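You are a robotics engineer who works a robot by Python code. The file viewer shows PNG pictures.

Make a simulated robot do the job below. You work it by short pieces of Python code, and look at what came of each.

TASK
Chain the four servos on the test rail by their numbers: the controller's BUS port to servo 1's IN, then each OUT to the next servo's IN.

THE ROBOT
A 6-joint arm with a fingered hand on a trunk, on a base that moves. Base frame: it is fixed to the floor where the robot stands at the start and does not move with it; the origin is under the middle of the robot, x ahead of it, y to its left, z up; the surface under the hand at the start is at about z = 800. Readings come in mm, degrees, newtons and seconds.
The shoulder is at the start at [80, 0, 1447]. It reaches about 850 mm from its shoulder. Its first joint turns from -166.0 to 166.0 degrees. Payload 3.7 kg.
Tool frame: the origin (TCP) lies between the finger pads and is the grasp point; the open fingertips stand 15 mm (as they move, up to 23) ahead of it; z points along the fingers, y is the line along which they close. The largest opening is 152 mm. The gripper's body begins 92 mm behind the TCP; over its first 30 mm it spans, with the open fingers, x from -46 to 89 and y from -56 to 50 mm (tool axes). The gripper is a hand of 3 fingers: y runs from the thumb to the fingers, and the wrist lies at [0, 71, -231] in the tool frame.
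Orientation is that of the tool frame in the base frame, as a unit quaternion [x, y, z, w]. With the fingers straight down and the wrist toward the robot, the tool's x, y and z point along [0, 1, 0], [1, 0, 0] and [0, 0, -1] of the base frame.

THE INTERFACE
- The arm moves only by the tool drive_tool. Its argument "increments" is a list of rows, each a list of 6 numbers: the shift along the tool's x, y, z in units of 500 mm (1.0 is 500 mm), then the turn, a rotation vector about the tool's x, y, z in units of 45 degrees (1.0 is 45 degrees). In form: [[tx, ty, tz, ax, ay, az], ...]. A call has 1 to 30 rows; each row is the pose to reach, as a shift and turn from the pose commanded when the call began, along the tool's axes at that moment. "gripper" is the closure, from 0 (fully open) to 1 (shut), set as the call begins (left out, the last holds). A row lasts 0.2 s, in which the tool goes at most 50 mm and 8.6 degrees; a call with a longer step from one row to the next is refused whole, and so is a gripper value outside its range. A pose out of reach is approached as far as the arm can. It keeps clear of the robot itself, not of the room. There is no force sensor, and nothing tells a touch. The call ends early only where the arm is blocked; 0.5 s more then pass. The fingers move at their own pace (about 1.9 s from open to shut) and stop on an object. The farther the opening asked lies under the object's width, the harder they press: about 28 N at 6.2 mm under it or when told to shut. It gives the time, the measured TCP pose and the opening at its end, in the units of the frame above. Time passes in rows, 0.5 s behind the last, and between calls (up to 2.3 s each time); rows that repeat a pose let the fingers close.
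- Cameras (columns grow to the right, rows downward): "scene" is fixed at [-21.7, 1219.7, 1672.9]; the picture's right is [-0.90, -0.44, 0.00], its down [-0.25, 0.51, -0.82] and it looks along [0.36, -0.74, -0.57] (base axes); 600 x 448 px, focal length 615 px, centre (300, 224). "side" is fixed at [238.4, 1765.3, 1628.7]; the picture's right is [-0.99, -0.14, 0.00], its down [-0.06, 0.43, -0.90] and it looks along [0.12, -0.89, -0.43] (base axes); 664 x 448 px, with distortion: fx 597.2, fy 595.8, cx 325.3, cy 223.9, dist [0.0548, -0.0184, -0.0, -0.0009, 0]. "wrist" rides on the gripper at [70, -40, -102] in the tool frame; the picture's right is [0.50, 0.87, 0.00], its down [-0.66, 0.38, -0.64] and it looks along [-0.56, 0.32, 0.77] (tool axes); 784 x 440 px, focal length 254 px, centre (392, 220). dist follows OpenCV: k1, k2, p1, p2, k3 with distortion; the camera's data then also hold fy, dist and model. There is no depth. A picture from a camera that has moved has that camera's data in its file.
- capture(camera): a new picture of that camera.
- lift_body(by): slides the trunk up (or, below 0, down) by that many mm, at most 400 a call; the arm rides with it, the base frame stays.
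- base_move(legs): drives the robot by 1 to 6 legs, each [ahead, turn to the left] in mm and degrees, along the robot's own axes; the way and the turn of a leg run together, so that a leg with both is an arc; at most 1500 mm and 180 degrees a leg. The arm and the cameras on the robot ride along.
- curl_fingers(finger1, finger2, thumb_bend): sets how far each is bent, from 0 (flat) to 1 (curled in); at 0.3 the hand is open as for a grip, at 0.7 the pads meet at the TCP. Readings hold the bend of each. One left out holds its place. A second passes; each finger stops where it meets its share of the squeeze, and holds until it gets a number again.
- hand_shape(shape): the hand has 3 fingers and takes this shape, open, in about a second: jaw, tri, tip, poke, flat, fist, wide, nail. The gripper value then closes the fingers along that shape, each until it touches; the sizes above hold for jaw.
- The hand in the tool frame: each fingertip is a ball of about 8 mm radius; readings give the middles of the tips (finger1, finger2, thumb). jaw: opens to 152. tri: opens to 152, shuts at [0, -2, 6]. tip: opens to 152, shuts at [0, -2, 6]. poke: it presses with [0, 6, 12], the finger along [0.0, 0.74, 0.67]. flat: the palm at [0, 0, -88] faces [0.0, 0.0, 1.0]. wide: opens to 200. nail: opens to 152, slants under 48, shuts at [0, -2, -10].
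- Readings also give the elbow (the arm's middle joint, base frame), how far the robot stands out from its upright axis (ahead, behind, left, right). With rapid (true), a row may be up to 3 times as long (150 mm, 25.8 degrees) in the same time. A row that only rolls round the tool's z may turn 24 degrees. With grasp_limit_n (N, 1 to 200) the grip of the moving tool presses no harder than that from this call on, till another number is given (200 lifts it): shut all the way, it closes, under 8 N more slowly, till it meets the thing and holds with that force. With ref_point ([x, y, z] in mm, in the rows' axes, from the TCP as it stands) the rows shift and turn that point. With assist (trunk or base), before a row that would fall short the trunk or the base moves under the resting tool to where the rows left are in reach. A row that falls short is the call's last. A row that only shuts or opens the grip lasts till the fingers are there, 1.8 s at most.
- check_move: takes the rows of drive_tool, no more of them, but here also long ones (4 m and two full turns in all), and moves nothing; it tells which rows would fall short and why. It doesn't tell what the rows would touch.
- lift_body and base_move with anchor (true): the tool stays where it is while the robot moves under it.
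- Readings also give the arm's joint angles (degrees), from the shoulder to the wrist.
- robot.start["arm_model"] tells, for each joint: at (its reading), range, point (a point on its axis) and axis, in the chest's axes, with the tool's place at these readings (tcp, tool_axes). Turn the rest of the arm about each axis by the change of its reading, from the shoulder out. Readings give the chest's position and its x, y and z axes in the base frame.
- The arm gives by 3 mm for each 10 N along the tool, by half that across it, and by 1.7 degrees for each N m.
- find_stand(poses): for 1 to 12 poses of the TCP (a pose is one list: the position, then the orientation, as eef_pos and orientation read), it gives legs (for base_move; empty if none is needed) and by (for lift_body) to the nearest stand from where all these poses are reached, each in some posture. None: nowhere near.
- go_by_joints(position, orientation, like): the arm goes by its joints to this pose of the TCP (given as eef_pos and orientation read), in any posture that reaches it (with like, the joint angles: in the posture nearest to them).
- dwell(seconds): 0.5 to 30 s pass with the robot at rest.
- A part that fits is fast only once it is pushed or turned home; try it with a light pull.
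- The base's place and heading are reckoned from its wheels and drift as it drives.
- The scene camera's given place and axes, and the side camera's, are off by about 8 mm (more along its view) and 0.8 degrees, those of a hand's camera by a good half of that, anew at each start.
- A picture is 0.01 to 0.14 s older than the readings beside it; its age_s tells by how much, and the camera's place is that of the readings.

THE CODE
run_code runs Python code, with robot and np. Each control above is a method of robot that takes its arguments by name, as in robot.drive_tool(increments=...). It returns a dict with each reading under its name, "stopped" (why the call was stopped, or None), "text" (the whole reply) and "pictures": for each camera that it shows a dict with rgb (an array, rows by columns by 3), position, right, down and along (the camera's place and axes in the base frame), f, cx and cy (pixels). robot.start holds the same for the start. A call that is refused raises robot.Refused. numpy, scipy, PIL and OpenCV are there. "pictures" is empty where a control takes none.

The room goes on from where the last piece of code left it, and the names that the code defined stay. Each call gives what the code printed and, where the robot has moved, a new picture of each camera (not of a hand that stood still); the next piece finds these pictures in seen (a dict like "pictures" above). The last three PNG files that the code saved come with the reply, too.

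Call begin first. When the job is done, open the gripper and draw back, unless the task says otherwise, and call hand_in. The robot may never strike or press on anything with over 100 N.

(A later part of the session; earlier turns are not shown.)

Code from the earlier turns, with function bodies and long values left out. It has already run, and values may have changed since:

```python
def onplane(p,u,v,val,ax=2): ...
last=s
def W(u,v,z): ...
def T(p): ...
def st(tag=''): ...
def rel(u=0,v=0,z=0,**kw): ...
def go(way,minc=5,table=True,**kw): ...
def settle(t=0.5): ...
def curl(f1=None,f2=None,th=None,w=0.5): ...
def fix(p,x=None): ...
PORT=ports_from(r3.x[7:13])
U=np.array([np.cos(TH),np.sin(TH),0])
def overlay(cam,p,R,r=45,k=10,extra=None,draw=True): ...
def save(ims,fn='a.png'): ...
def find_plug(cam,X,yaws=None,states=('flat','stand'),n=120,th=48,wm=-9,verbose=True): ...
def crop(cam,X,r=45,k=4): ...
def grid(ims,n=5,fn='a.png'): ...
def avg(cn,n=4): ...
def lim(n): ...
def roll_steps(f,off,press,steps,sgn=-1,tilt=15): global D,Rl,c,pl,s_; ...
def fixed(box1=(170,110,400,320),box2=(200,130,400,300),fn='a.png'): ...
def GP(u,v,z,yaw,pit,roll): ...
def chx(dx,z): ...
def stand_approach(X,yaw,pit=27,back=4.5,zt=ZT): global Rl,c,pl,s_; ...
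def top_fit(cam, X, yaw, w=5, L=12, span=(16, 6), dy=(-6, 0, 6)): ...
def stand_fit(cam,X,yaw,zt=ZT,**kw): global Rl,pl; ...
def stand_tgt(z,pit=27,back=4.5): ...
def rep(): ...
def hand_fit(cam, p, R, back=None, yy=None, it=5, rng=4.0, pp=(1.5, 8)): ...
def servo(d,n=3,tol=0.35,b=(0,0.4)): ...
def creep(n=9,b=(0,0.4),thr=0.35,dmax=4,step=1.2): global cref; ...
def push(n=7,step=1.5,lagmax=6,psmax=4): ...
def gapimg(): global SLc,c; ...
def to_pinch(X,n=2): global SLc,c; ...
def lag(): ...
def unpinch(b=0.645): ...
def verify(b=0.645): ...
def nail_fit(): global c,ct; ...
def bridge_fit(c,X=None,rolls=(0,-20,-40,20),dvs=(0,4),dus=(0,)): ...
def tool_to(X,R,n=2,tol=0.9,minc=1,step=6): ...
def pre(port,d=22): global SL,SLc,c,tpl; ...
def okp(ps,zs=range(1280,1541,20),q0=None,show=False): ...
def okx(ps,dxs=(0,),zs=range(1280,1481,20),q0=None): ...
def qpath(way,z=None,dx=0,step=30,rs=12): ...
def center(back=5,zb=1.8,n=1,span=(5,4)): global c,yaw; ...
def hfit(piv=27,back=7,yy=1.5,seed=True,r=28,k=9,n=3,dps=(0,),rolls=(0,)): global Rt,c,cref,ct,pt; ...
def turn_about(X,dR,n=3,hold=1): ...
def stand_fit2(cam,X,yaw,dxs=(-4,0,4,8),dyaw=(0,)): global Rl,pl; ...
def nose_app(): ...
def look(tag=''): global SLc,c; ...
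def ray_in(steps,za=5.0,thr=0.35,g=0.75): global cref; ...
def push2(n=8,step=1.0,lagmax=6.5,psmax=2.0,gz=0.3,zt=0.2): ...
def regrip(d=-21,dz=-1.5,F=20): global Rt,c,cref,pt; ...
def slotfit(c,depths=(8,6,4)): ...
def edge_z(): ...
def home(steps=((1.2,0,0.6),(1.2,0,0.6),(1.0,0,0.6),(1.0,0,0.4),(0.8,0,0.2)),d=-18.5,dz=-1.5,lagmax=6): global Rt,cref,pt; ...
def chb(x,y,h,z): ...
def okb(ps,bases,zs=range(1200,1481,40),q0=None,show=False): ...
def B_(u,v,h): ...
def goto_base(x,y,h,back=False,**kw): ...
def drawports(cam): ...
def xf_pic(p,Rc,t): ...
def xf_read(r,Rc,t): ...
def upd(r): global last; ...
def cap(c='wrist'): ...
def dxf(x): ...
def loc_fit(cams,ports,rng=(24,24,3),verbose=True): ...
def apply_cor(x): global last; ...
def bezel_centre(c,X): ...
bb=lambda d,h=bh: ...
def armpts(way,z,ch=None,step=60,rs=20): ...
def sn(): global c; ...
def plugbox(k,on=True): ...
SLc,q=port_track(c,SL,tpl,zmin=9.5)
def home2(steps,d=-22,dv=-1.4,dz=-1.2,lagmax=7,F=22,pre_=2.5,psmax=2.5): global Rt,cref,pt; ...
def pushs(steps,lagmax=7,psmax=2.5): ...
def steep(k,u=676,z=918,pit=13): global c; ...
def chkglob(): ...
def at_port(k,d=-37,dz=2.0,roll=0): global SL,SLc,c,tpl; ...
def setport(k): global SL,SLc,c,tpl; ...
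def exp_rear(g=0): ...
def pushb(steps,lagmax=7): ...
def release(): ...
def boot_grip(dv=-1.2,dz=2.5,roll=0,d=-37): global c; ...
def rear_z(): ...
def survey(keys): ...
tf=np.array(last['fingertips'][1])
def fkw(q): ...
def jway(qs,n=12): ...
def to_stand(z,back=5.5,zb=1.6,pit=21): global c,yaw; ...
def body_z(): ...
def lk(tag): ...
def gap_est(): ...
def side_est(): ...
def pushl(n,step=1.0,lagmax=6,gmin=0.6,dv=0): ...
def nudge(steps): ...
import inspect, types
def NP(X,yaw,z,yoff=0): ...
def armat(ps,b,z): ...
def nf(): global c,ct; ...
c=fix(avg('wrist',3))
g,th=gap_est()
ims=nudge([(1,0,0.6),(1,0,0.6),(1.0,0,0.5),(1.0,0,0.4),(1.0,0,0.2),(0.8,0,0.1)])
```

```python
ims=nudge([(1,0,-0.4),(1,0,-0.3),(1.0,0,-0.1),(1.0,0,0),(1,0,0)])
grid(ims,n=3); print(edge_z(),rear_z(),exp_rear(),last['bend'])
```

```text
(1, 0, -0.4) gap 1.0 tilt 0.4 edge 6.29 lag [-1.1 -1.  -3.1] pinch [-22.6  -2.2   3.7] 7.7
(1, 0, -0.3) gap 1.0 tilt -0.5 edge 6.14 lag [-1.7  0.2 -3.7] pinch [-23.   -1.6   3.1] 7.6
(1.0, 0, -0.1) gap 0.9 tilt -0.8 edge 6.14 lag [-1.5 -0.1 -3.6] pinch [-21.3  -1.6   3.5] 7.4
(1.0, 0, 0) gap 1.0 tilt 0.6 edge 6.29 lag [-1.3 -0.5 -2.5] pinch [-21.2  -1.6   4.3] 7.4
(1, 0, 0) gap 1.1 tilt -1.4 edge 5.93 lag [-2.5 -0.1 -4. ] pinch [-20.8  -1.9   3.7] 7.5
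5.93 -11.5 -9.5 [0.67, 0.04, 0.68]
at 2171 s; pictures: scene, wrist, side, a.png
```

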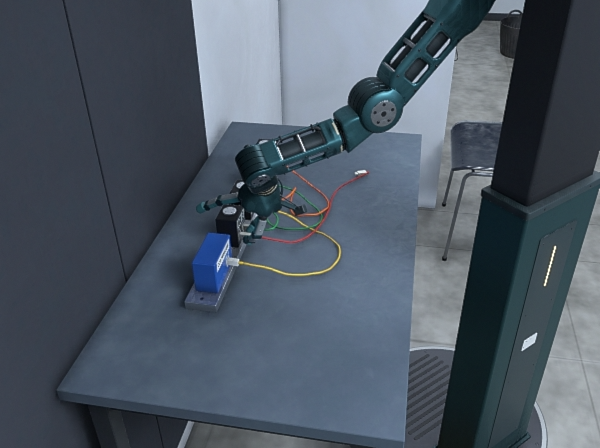

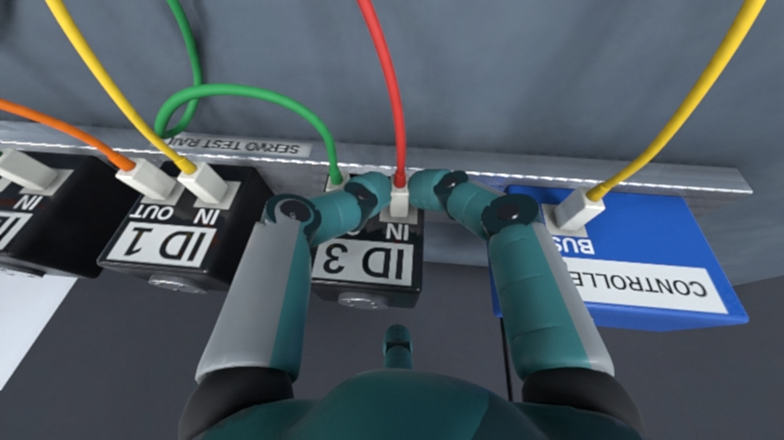

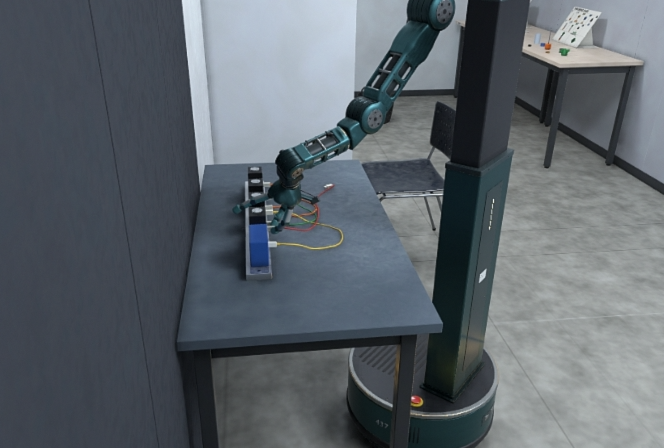

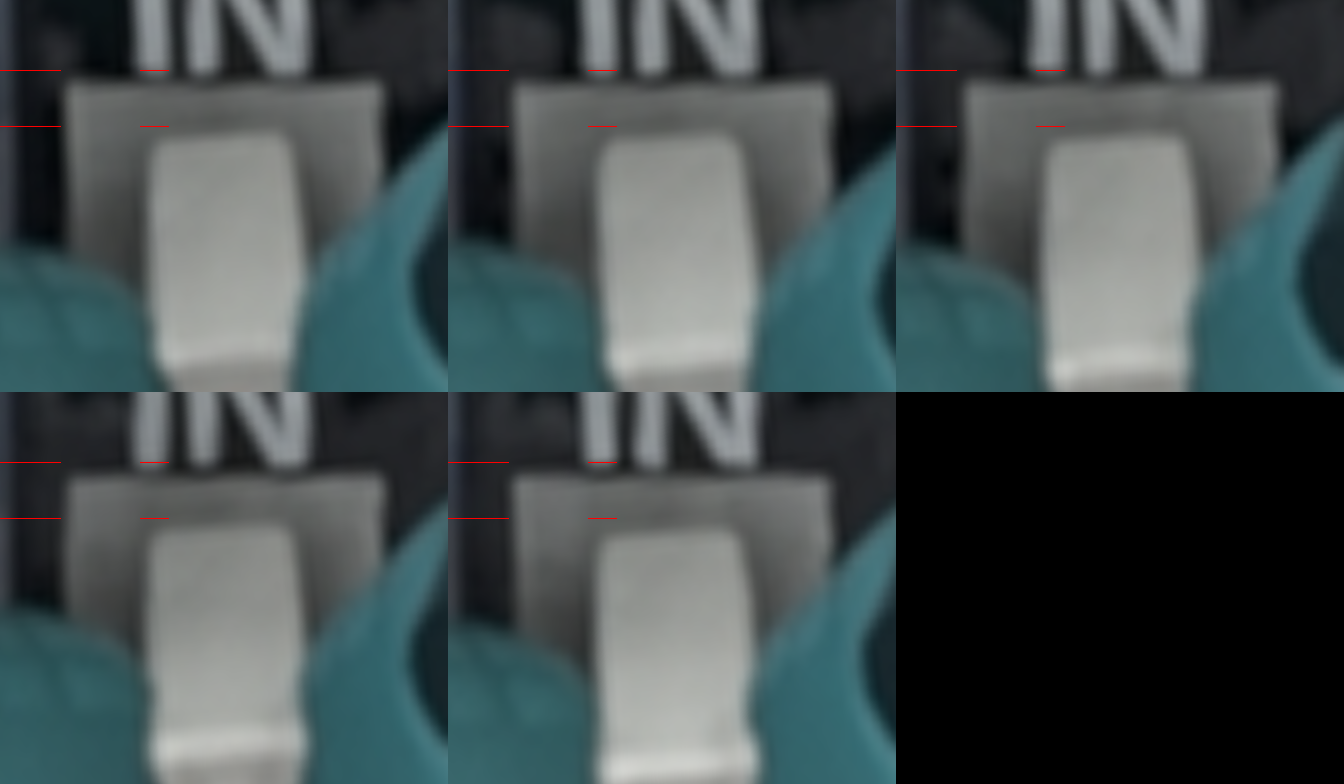

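```python
rel(-1.5,0,0.3,hold=2); unpinch(0.657); ims=[gapimg()]; g,th=gap_est(); print(edge_z(),rear_z(),exp_rear(),g,th)
to_pinch(W(-33-g,-1.2,2.0+np.sin(np.radians(th))*(32+g)),n=2); ims.append(gapimg()); g,th=gap_est(); print(g,th)
i2=boot_grip(dv=-1.0,dz=2.0+np.sin(np.radians(th))*(32+g),roll=-3,d=-33-g); ims.append(gapimg()); print(gap_est())
save(ims,'b.png'); save(i2)
```

```text
bend [0.67, 0.04, 0.66] tips [[11.9, 6.5, 6.3], [-98.0, 57.3, -11.8], [-0.1, -16.3, 6.2]]
bend [0.65, 0.04, 0.65] tips [[15.2, 8.7, 5.9], [-98.0, 57.3, -11.8], [-0.8, -17.1, 5.7]]
6.21 -10.64 -9.5 0.9 -0.5
to_pinch [-13.8   0.5  -1.7] 0.2
to_pinch [-0.2  0.1 -0.3] 0.13
1.0 -0.7
bend [0.66, 0.04, 0.66] tips [[14.4, 8.1, 5.2], [-98.0, 57.3, -11.8], [-0.4, -16.1, 6.0]]
to_pinch [-1.1  0.1 -0. ] 0.14
to_pinch [ 0.5  0.5 -0.2] 0.13
bend [0.68, 0.04, 0.69] tips [[9.9, 6.0, 7.1], [-98.0, 57.3, -11.8], [-0.3, -10.5, 6.9]]
6.07 -8.64 -7.0 4.0 [ 0.4  0.1 -3.6]
(np.float64(1.1), np.float64(-1.2))
at 2181 s; pictures: scene, wrist, side, b.png, a.png
```

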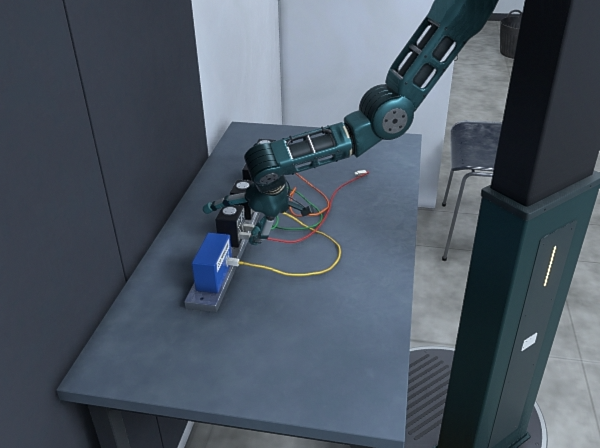

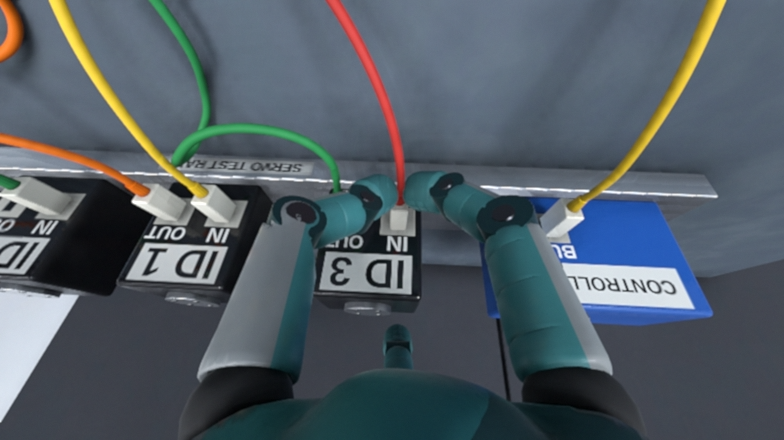

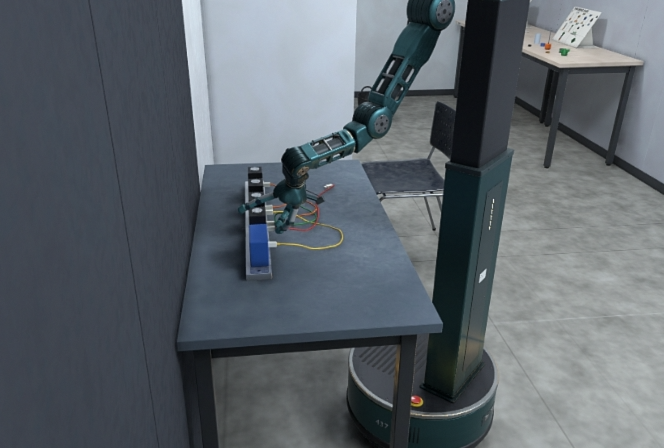

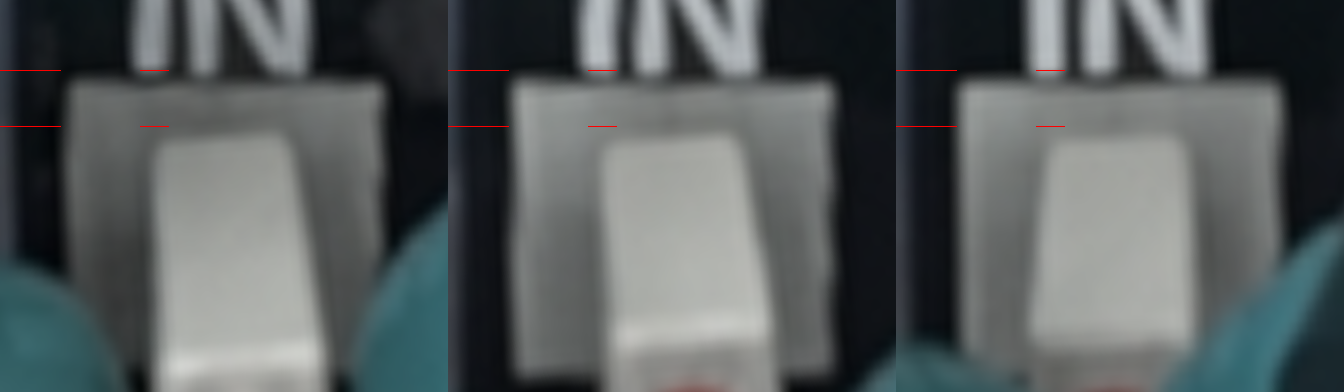

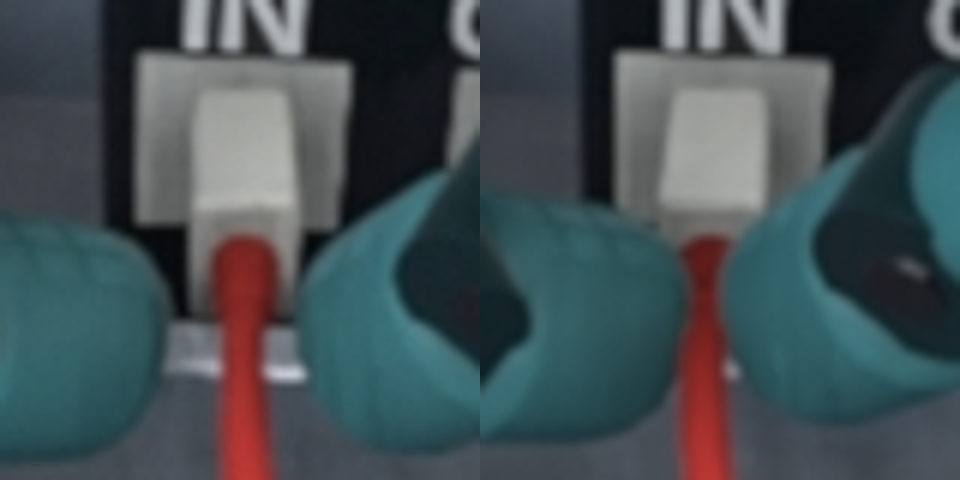

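```python
ims=[]
for s in [(1,-0.4,0.2),(1,-0.2,0.2),(1,0,0.2),(1,0,0.2),(1,0,0.1),(0.8,0,0.1),(0.8,0,0),(0.7,0,0)]:
    ims+=pushb([s]); print('    ',gap_est())
    if lag()[0]<-6.3 or last['opening']>5.5: break
grid(ims,n=4)
```

```text
(1, -0.4, 0.2) edge 6.07 rear -8.29 -7.1 lag [-0.4  0.4 -3.8] pinch [-34.4  -1.1   1.7] 3.4
     (np.float64(1.3), np.float64(-0.2))
(1, -0.2, 0.2) edge 6.0 rear -9.14 -7.1 lag [-1.7 -0.  -3.6] pinch [-35.1  -1.4   2.4] 3.5
     (np.float64(1.1), np.float64(-1.7))
(1, 0, 0.2) edge 6.21 rear -8.0 -7.6 lag [-0.8  0.8 -3.2] pinch [-31.8  -1.6   2.8] 3.3
     (np.float64(1.4), np.float64(1.0))
(1, 0, 0.2) edge 6.21 rear -12.07 -7.7 lag [-1.1 -0.6 -3.5] pinch [-32.   -1.2   3.4] 3.3
     (np.float64(-0.8), np.float64(-7.5))
(1, 0, 0.1) edge 6.21 rear -12.79 -7.9 lag [-1.7 -1.2 -3.2] pinch [-31.7  -1.8   3.7] 3.1
     (np.float64(-1.1), np.float64(-8.8))
(0.8, 0, 0.1) edge 6.14 rear -13.29 -8.0 lag [-3.4 -1.6 -2.9] pinch [-32.6  -2.4   4.3] 3.0
     (np.float64(-1.2), np.float64(-9.5))
(0.8, 0, 0) edge 6.21 rear -13.21 -8.1 lag [-4.  -1.3 -2.8] pinch [-32.4  -2.2   4.4] 3.2
     (np.float64(-1.3), np.float64(-9.4))
(0.7, 0, 0) edge 5.93 rear -14.14 -7.9 lag [-4.3 -1.1 -3.9] pinch [-31.6  -2.8   2.9] 3.3
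     (np.float64(-1.2), np.float64(-11.0))
at 2187 s; pictures: scene, wrist, side, a.png
```

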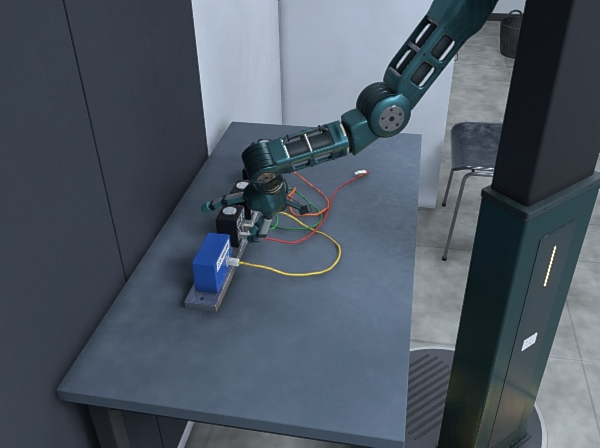

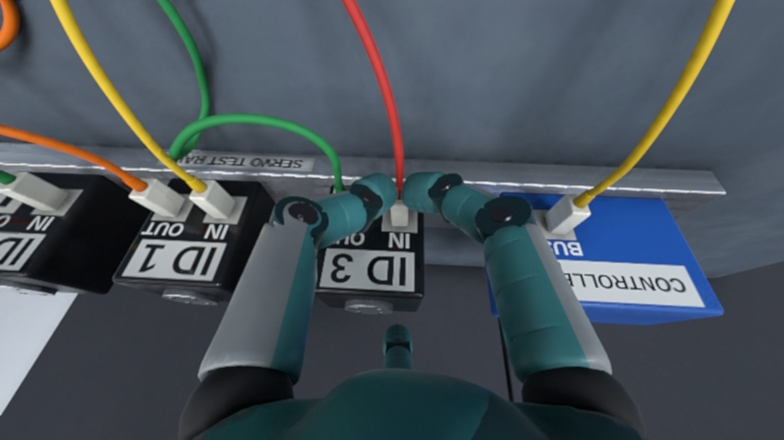

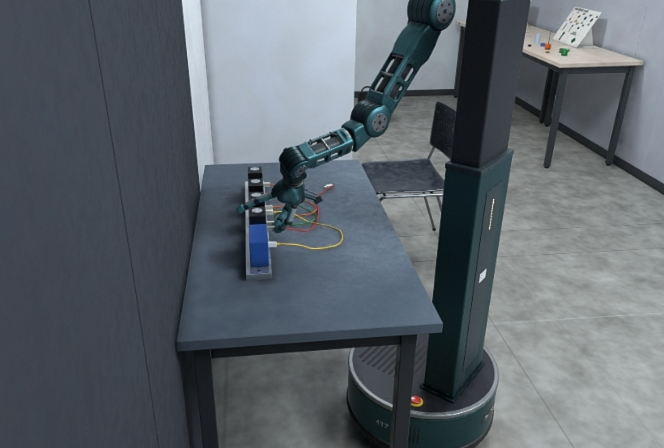

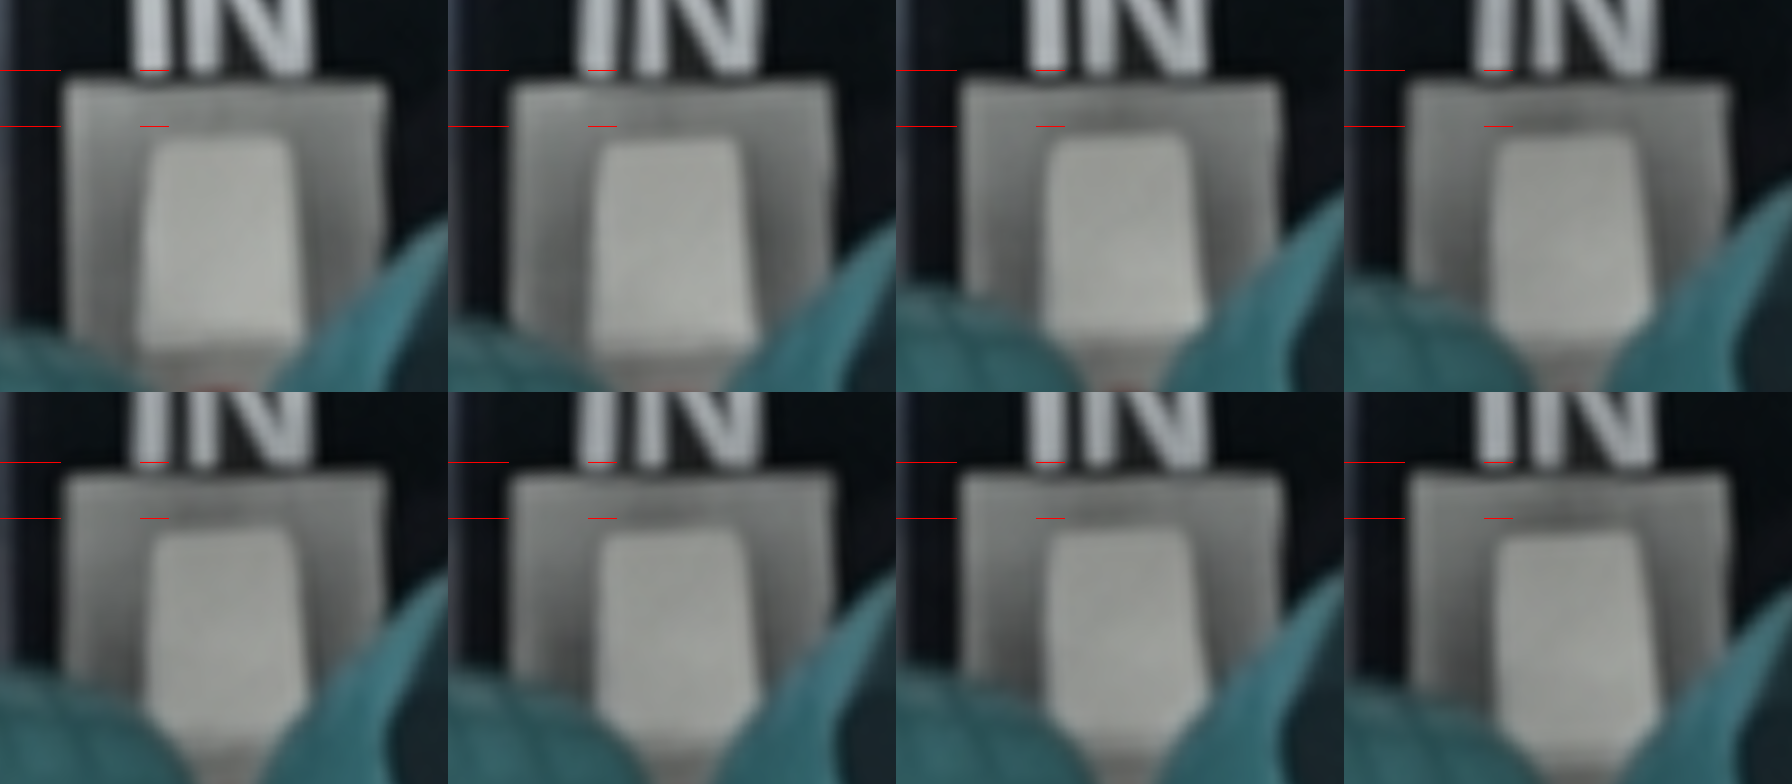

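```python
ims=[]
for s in [(0.9,0.5,0.5),(0.9,0.3,0.4),(0.8,0,0.2),(0.8,0,0.1),(0.7,0,0)]:
    ims+=pushb([s])
    if lag()[0]<-7.2 or last['opening']>5.5 or edge_z()>6.8: break
grid(ims,n=3)
```

```text
(0.9, 0.5, 0.5) edge 5.86 rear -14.21 -7.9 lag [-5.2 -1.7 -4.4] pinch [-31.7  -2.8   3. ] 3.3
(0.9, 0.3, 0.4) edge 6.5 rear -9.21 -8.4 lag [-2.6 -1.2 -4.2] pinch [-28.2  -1.3   3.2] 5.3
(0.8, 0, 0.2) edge 6.5 rear -9.21 -8.6 lag [-3.1 -1.2 -3.6] pinch [-28.   -2.    3.8] 5.3
(0.8, 0, 0.1) edge 6.36 rear -9.29 -8.7 lag [-3.7 -0.9 -3.5] pinch [-27.8  -1.7   4. ] 5.7
at 2191 s; pictures: scene, wrist, side, a.png
```

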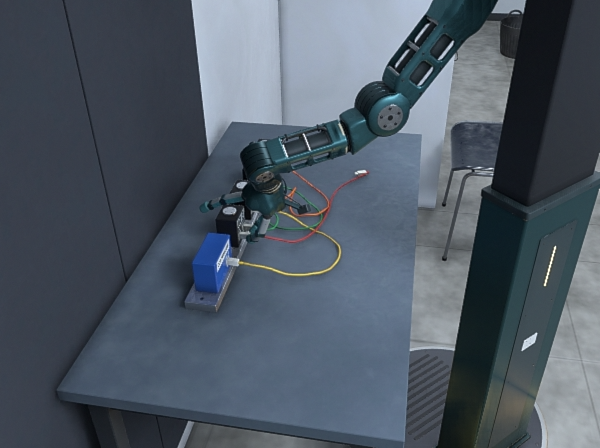

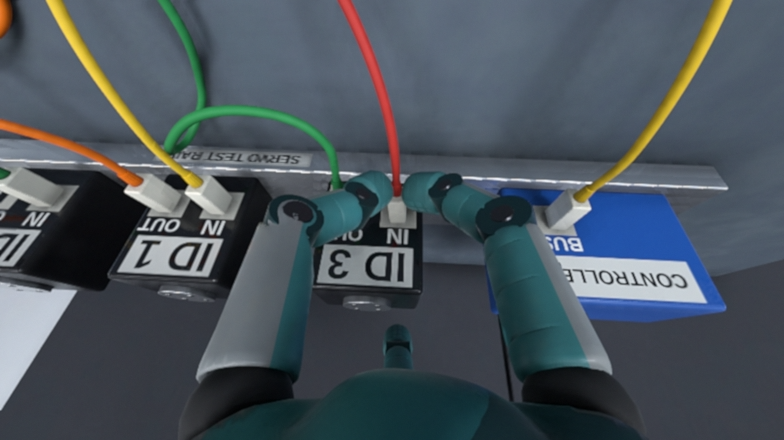

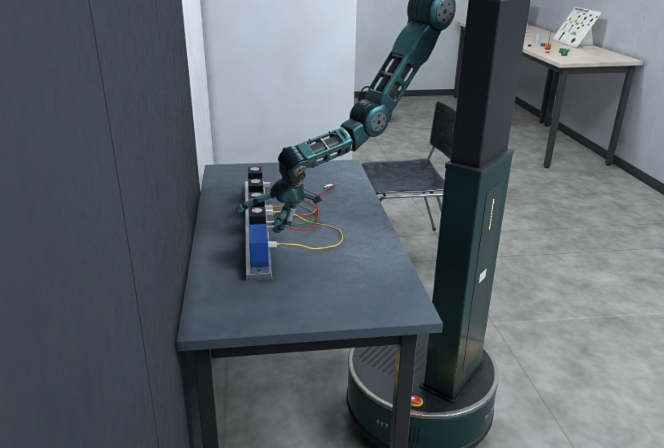

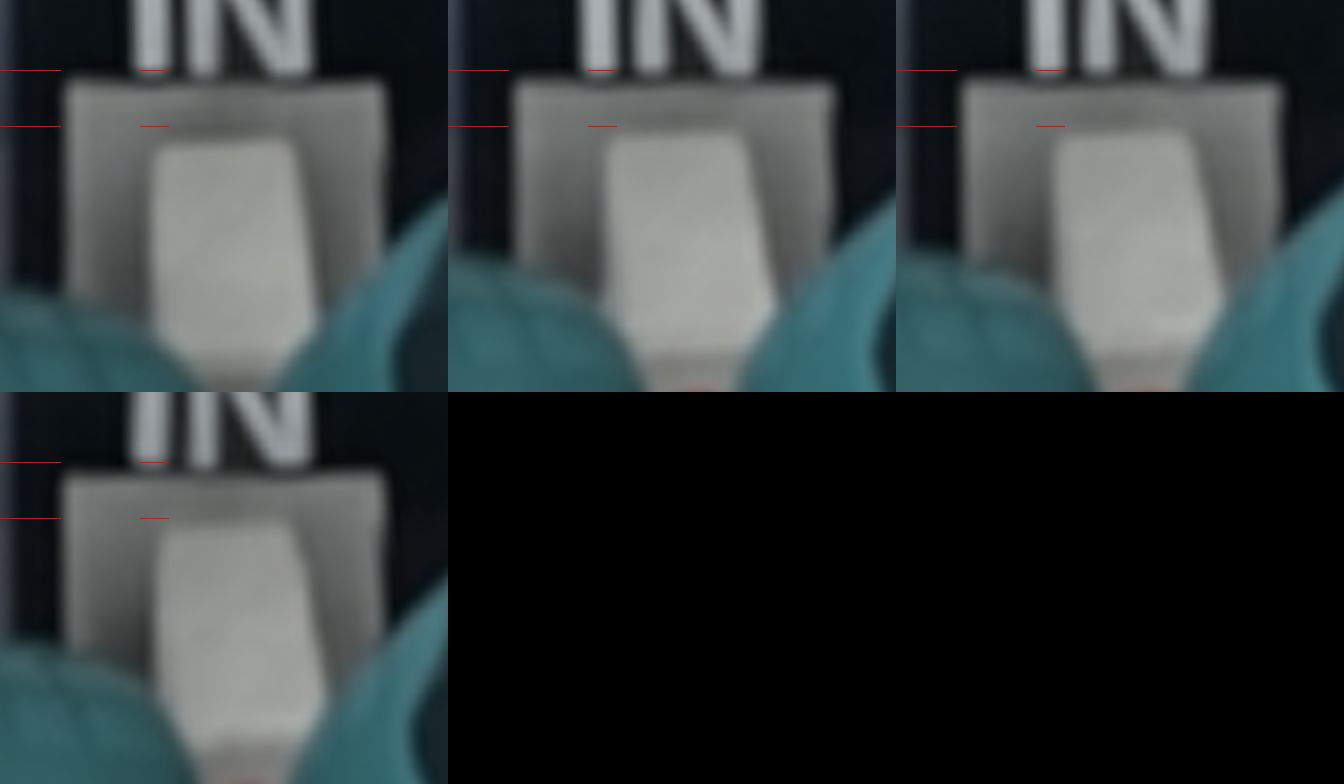

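```python
ims=[]
for s in [(0.9,0.4,0.1),(0.9,0.2,0.0),(0.8,0,0),(0.8,0,0),(0.7,0,0)]:
    ims+=pushb([s]); print('   ',gap_est())
    if lag()[0]<-7.0 or last['opening']>7.2 or edge_z()>6.85: break
grid(ims,n=3)
```

```text
(0.9, 0.4, 0.1) edge 6.5 rear -9.29 -8.6 lag [-4.5 -1.  -4.2] pinch [-27.7  -1.7   3.6] 5.5
    (np.float64(0.4), np.float64(-0.4))
(0.9, 0.2, 0.0) edge 6.5 rear -8.93 -8.7 lag [-5.2 -1.1 -4.2] pinch [-27.5  -1.6   3.7] 5.7
    (np.float64(0.6), np.float64(0.5))
(0.8, 0, 0) edge 6.36 rear -9.71 -8.7 lag [-6.3 -0.4 -5.4] pinch [-28.2  -1.2   4. ] 5.8
    (np.float64(0.6), np.float64(-0.7))
(0.8, 0, 0) edge 6.43 rear -10.0 -9.2 lag [-2.3 -1.6 -4.5] pinch [-22.5  -0.9   3.2] 7.2
    (np.float64(0.5), np.float64(-0.4))
(0.7, 0, 0) edge 6.43 rear -9.93 -9.2 lag [-3.  -1.6 -4.3] pinch [-22.5  -0.9   3.3] 7.2
    (np.float64(0.5), np.float64(-0.3))
at 2194 s; pictures: scene, wrist, side, a.png
```

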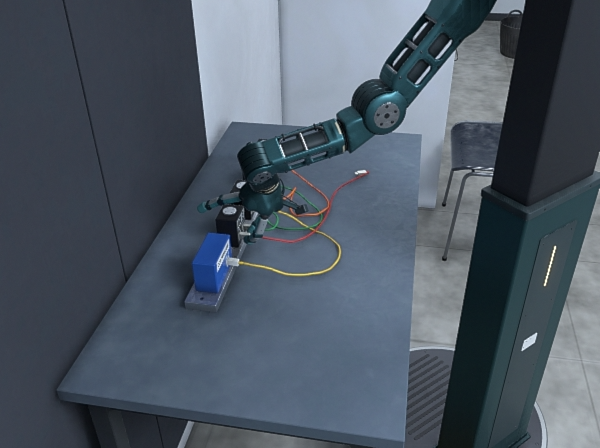

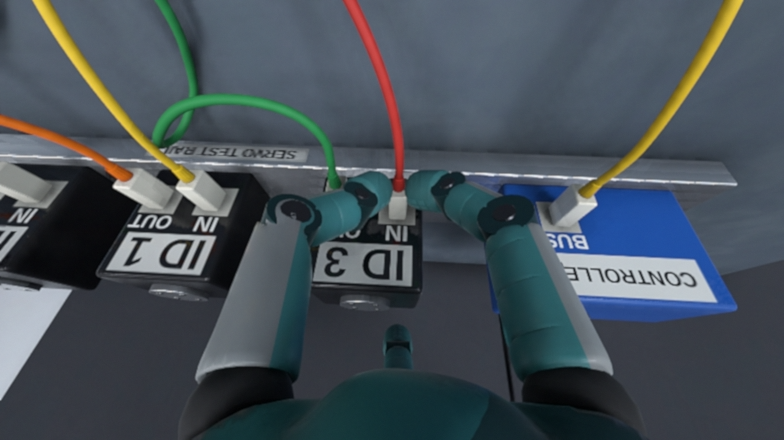

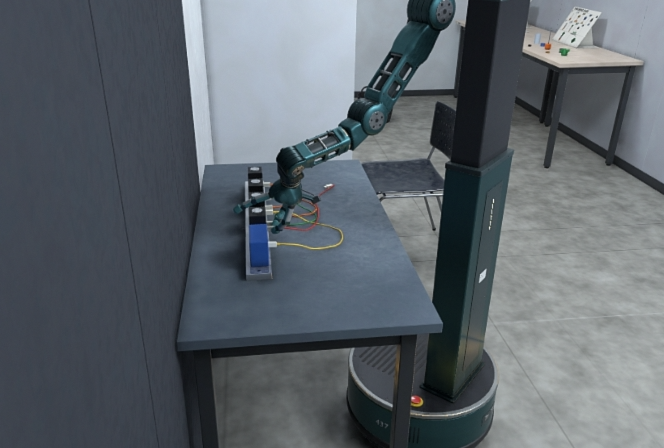

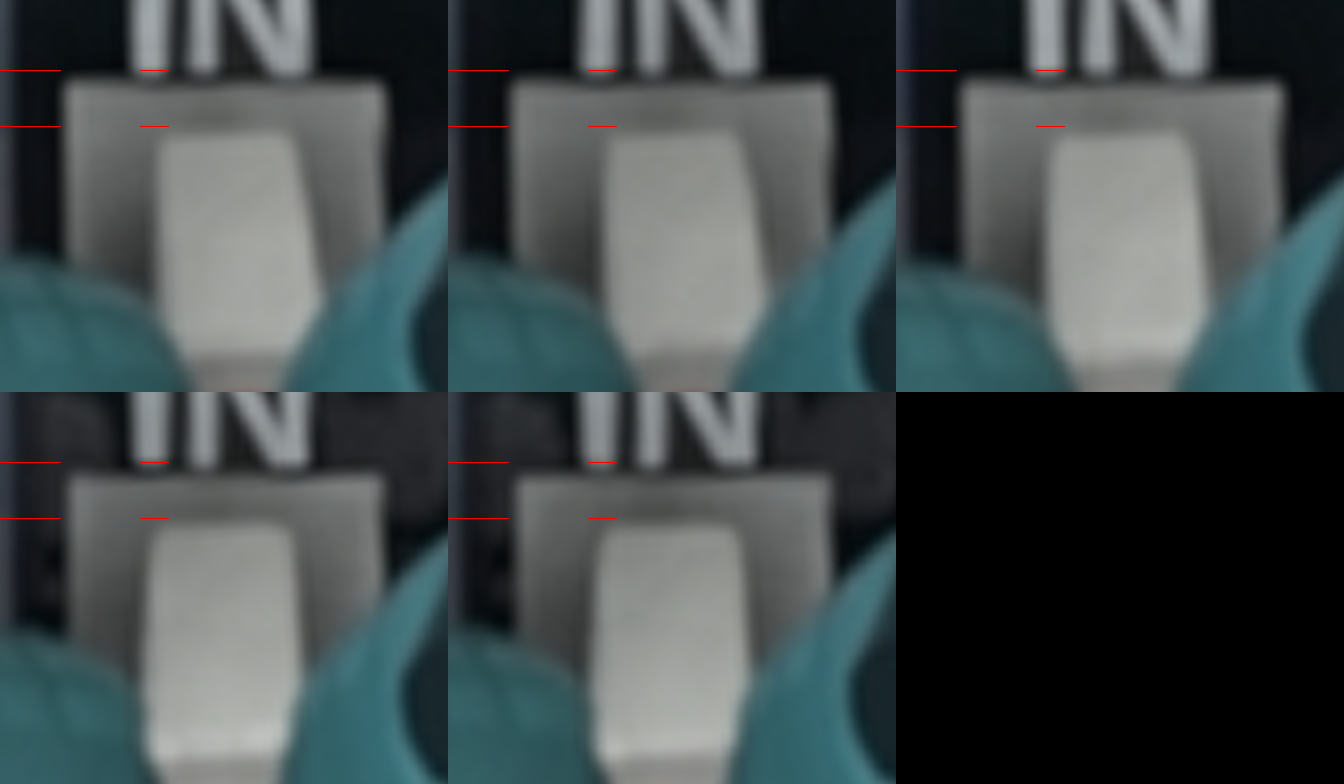

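```python
im=release(); plugbox('3in'); FREE=['4out','2out']
go([GP(640,62,925,0,18,0)],step=12)
save(survey(['3in','3out']))
save([crop(c,PORT['3in']*0.5+PORT['3out']*0.5,r=60,k=7)],'b.png')
```

```text
bend [0.67, 0.04, 0.65] tips [[12.0, 7.2, 7.0], [-98.0, 57.3, -11.8], [-0.8, -18.7, 6.6]]
bend [0.65, 0.04, 0.64] tips [[15.5, 9.1, 6.2], [-98.0, 57.3, -11.8], [0.0, -18.2, 5.8]]
released 6.43 -10.07 -9.1 [-0.1 -0.2 -4.9]
3in cam [-91.  -4. 162.] bezel top 12.33
3out cam [-92.  -3. 161.] bezel top 7.67
at 2204 s; pictures: scene, wrist, side, a.png, b.png
```

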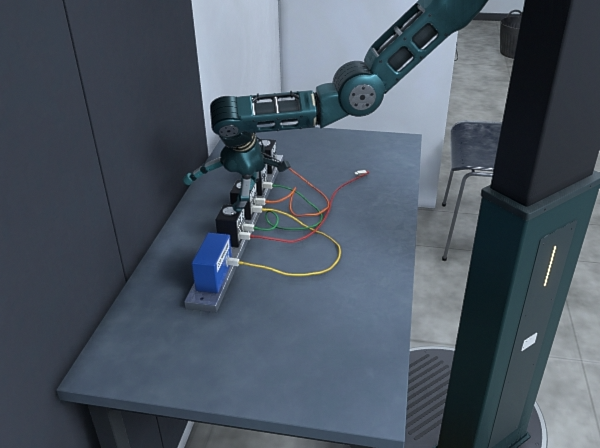

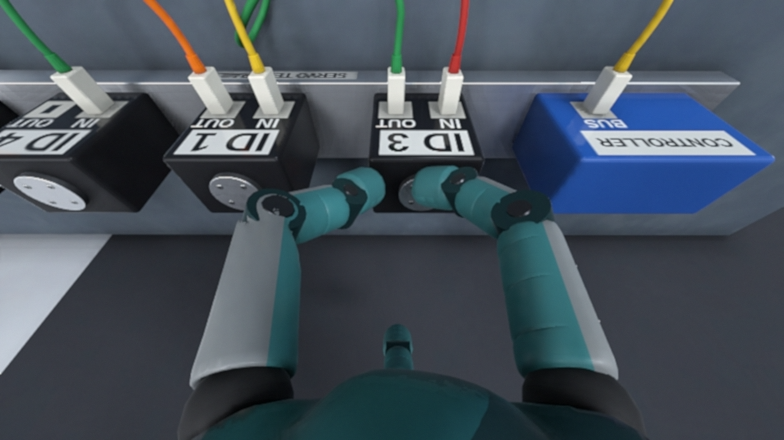

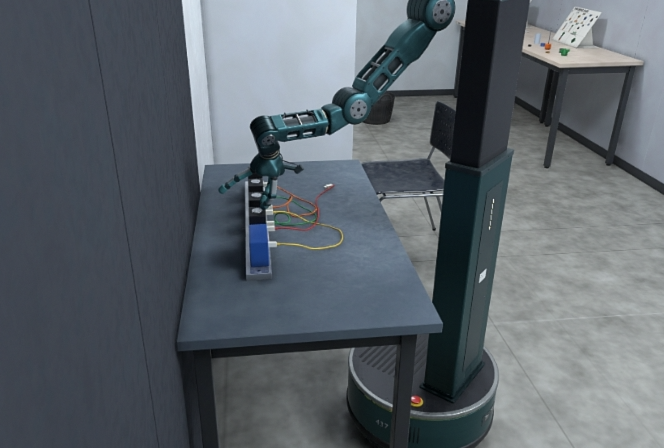

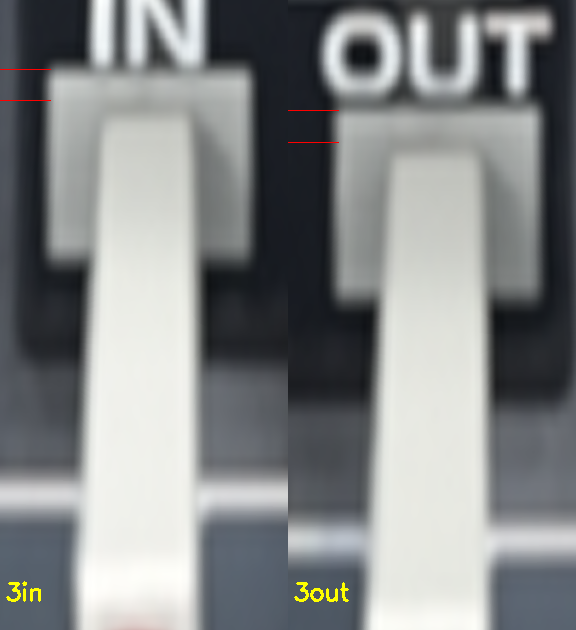

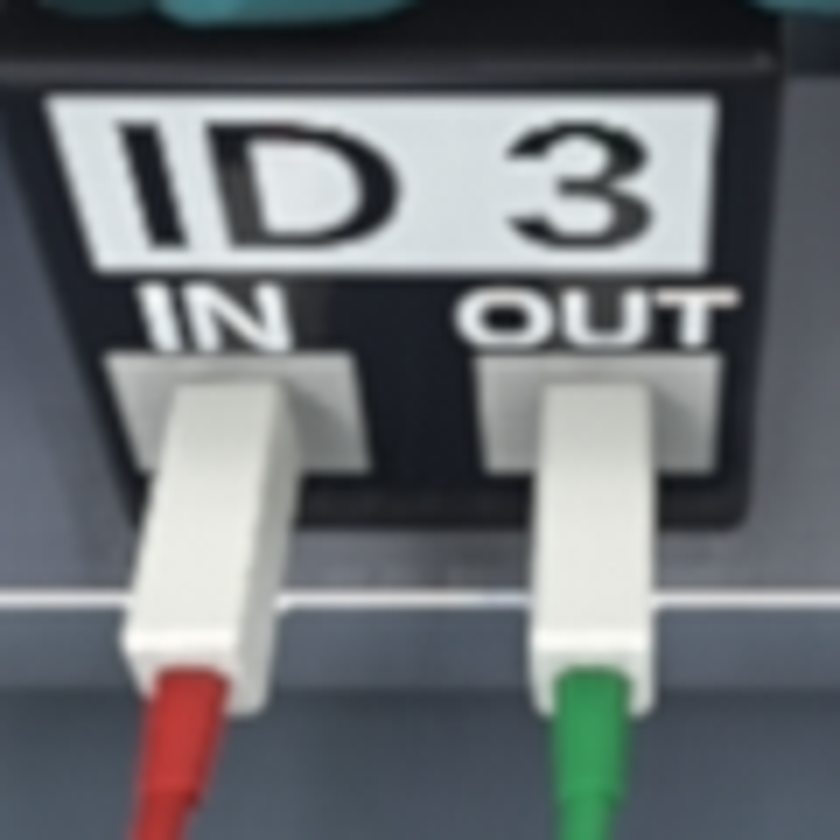

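```python
cs=cap('scene'); X=onplane(cs,361,173,805); print(T(X))
fixed(box1=(280,140,400,260),box2=(280,160,380,250),fn='b.png')
L=[GP(610,0,960,0,22,0),GP(520,-200,950,-10,18,0),GP(470,-335,900,-20,10,0)]
okp(L,zs=range(1340,1481,20)); qpath(L,step=80,rs=30)
```

```text
[ 412.66 -340.44  805.  ]
[(1340, 63), (1360, 53), (1380, 44), (1400, 35), (1420, 25), (1440, 15), (1460, 4), (1480, 'ok2')]
[648.  14. 947.] [ -62.   27.    0.   77.  -34. -115.  -48.] 1.5
[615.  -0. 968.] [ -62.   16.    0.   95.  -36. -115.  -51.] 14.7
[585. -67. 965.] [ -53.   10.    0.  104.  -37. -115.  -58.] 13.8
[ 555. -134.  961.] [ -43.    7.    0.  109.  -37. -115.  -66.] 7.2
[ 525. -201.  958.] [ -32.    6.    0.  110.  -38. -114.  -74.] 0.0
[ 501. -269.  933.] [ -20.    8.    0.  102.  -37. -108.  -78.] 0.0
[ 476. -337.  907.] [  -9.   13.    0.   90.  -37. -102.  -80.] 0.0
at 2204 s; pictures: b.png
```

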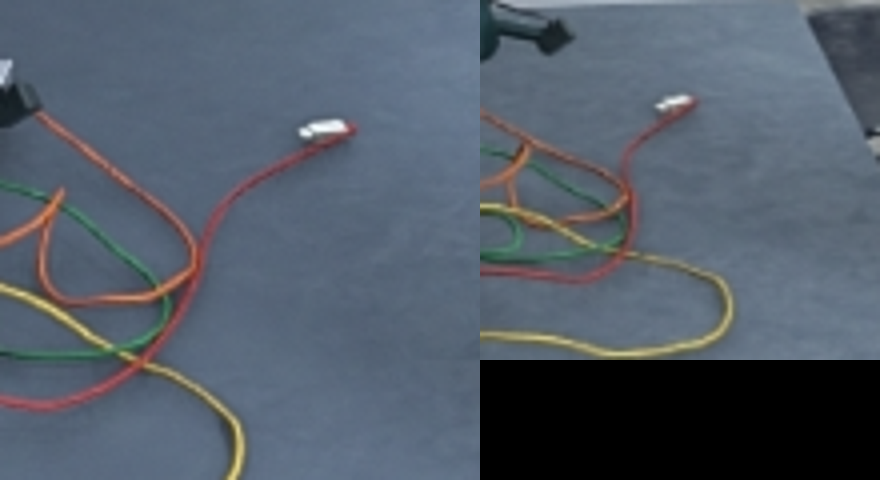

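```python
L=[GP(630,0,950,0,28,0),GP(540,-200,935,-10,26,0),GP(470,-340,890,-10,12,0)]
go(L,step=22); settle(); st()
c=fix(avg('wrist',2)); pl,Rl,s_=find_plug(c,W(425,-355,805))
save([overlay(c,pl,Rl,r=70,k=6)])
```

```text
t 2209.6 T [ 474.82 -339.48  895.5 ] err [-1.18  1.58 -1.93] rerr [-0.08 -0.12  0.03] open 15.6 q [ -7.7   9.9   0.   91.8 -34.7 -93.2 -87.7] chest [126.56, 27.66, 1439.8]
flat [('flat', 0.89), ('stand', 0.76)] [ 427.84 -342.44  803.8 ] [21.61  0.    0.  ] 31 0.31
at 2210 s; pictures: scene, wrist, side, a.png
```

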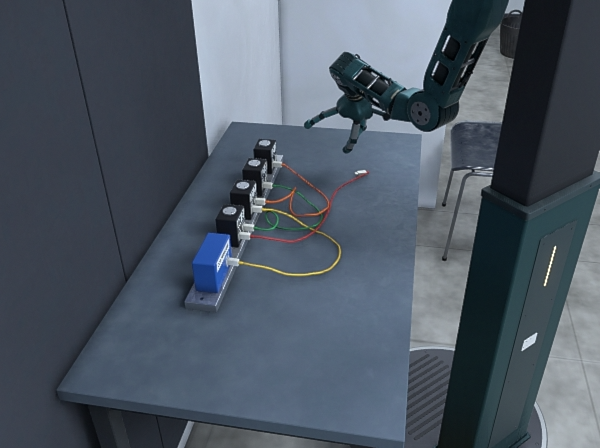

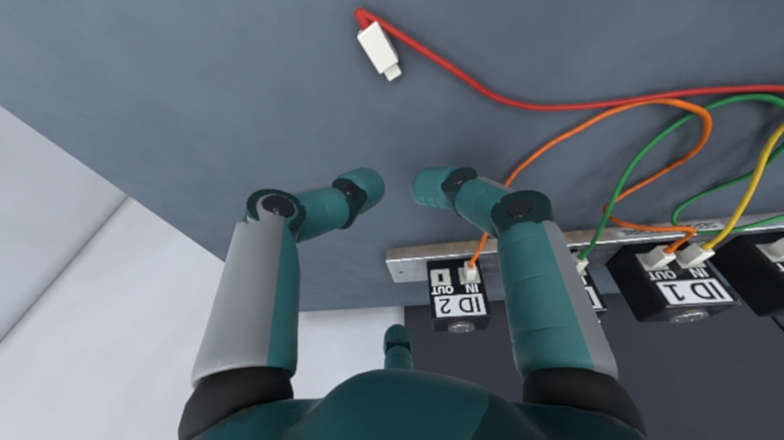

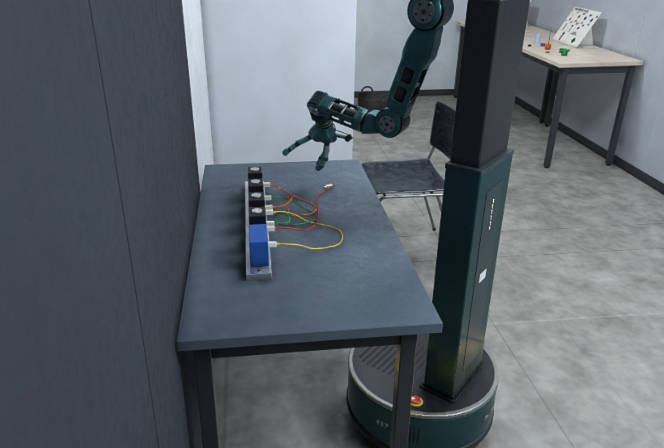

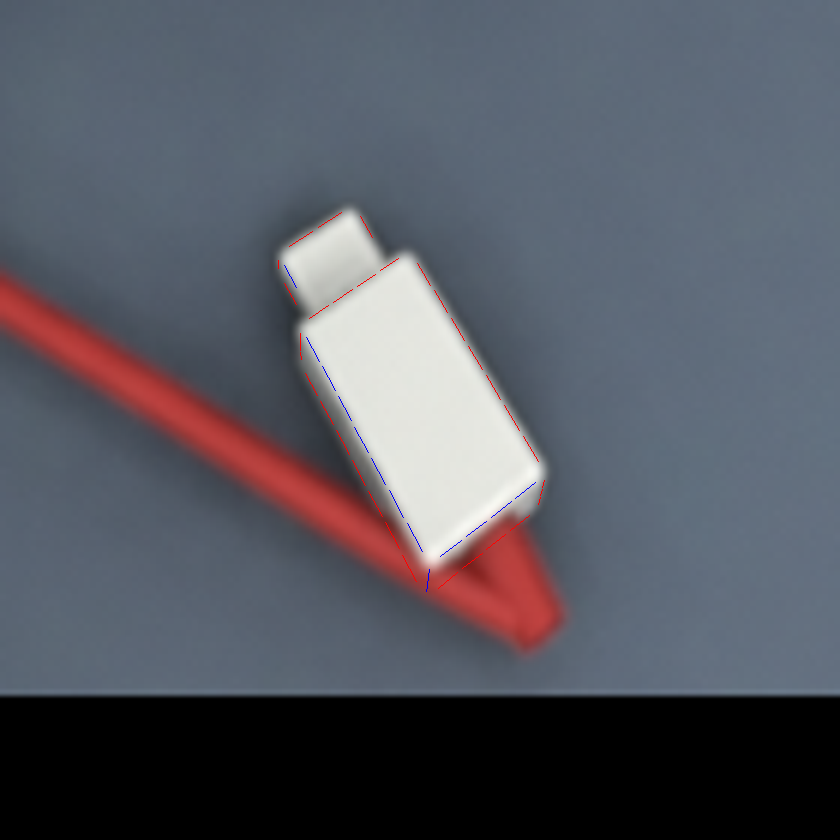

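```python
import dis, io
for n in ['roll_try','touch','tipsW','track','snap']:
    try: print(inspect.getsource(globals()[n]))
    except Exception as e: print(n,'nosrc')
co=roll_steps.__code__; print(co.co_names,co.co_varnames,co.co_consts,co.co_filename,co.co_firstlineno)
s=io.StringIO(); dis.dis(roll_steps,file=s); 
out=[]
for l in s.getvalue().splitlines():
    t=l.split()
    if not t: continue
    if t[0].isdigit() and len(t)>1 and not l.startswith('     '): out.append('\n'+t[0]+':')
    if '(' in l: out.append(l[l.index('(')+1:-1].replace(' + NULL','').replace('|self',''))
    elif 'CALL' in l: out.append('call')
print(' '.join(out)); print(tf)
```

```text
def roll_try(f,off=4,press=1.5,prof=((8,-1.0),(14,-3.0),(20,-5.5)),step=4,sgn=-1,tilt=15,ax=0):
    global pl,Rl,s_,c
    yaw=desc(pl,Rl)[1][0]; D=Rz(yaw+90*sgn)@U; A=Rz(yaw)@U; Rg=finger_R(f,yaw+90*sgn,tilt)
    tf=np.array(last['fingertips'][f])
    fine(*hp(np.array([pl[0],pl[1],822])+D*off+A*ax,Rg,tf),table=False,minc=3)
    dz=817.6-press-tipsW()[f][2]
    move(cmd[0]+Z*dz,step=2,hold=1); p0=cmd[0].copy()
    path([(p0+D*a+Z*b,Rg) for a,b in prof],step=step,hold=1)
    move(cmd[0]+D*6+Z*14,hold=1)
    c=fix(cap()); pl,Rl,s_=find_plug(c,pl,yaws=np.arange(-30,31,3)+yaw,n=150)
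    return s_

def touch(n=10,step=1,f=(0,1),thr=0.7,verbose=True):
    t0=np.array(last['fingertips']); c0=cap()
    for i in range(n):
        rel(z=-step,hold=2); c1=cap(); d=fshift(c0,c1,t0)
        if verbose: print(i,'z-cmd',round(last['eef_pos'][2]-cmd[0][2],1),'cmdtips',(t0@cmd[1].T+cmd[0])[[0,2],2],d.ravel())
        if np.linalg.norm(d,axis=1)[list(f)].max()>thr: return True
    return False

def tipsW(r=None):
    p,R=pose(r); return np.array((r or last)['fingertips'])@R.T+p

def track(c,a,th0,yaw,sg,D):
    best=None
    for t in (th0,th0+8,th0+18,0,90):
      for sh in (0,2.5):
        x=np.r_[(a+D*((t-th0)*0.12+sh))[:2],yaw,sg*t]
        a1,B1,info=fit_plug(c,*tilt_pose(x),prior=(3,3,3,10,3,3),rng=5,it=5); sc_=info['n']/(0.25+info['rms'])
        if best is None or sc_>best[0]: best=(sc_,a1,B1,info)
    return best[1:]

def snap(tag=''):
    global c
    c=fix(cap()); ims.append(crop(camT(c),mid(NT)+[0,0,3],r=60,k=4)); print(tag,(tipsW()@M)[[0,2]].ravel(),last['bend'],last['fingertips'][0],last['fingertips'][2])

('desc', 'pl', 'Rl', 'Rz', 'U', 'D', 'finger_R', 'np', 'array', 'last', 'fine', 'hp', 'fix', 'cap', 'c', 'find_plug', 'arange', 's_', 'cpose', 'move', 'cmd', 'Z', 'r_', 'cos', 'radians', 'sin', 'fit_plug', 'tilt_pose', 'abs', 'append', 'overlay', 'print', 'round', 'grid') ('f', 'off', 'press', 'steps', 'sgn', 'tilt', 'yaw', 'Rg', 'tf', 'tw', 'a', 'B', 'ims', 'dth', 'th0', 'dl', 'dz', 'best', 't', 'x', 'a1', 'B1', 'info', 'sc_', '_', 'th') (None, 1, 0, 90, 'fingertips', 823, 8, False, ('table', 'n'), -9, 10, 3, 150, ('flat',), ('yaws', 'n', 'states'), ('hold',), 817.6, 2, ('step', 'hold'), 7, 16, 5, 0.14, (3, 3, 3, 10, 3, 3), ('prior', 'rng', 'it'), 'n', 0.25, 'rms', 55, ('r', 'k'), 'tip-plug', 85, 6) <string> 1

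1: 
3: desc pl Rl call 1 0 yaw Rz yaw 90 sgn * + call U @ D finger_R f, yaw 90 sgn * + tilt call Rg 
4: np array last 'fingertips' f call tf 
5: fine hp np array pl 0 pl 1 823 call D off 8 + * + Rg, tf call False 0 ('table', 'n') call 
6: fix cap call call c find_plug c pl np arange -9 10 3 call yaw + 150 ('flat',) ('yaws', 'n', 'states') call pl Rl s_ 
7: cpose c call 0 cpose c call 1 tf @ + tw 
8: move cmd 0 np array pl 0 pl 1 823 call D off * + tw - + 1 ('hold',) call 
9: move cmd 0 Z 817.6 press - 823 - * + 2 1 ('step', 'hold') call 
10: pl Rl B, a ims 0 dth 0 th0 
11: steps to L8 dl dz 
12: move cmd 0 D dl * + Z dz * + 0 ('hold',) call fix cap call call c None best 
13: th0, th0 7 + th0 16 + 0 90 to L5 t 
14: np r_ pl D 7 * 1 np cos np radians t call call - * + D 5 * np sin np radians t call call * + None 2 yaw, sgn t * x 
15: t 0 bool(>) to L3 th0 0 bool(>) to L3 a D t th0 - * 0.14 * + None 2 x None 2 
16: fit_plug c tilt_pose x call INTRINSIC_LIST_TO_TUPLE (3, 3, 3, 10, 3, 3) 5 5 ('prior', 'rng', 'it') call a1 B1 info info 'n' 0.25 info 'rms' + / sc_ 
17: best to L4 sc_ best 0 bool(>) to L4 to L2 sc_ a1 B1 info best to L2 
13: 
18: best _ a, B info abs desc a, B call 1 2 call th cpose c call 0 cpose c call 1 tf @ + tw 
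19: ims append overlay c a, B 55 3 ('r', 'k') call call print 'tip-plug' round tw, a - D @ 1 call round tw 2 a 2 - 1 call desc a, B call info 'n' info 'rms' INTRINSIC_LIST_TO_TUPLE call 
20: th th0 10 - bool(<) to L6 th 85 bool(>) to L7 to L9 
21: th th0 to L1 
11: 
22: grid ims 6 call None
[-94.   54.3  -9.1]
at 2210 s; pictures: none, as the robot has not moved
```

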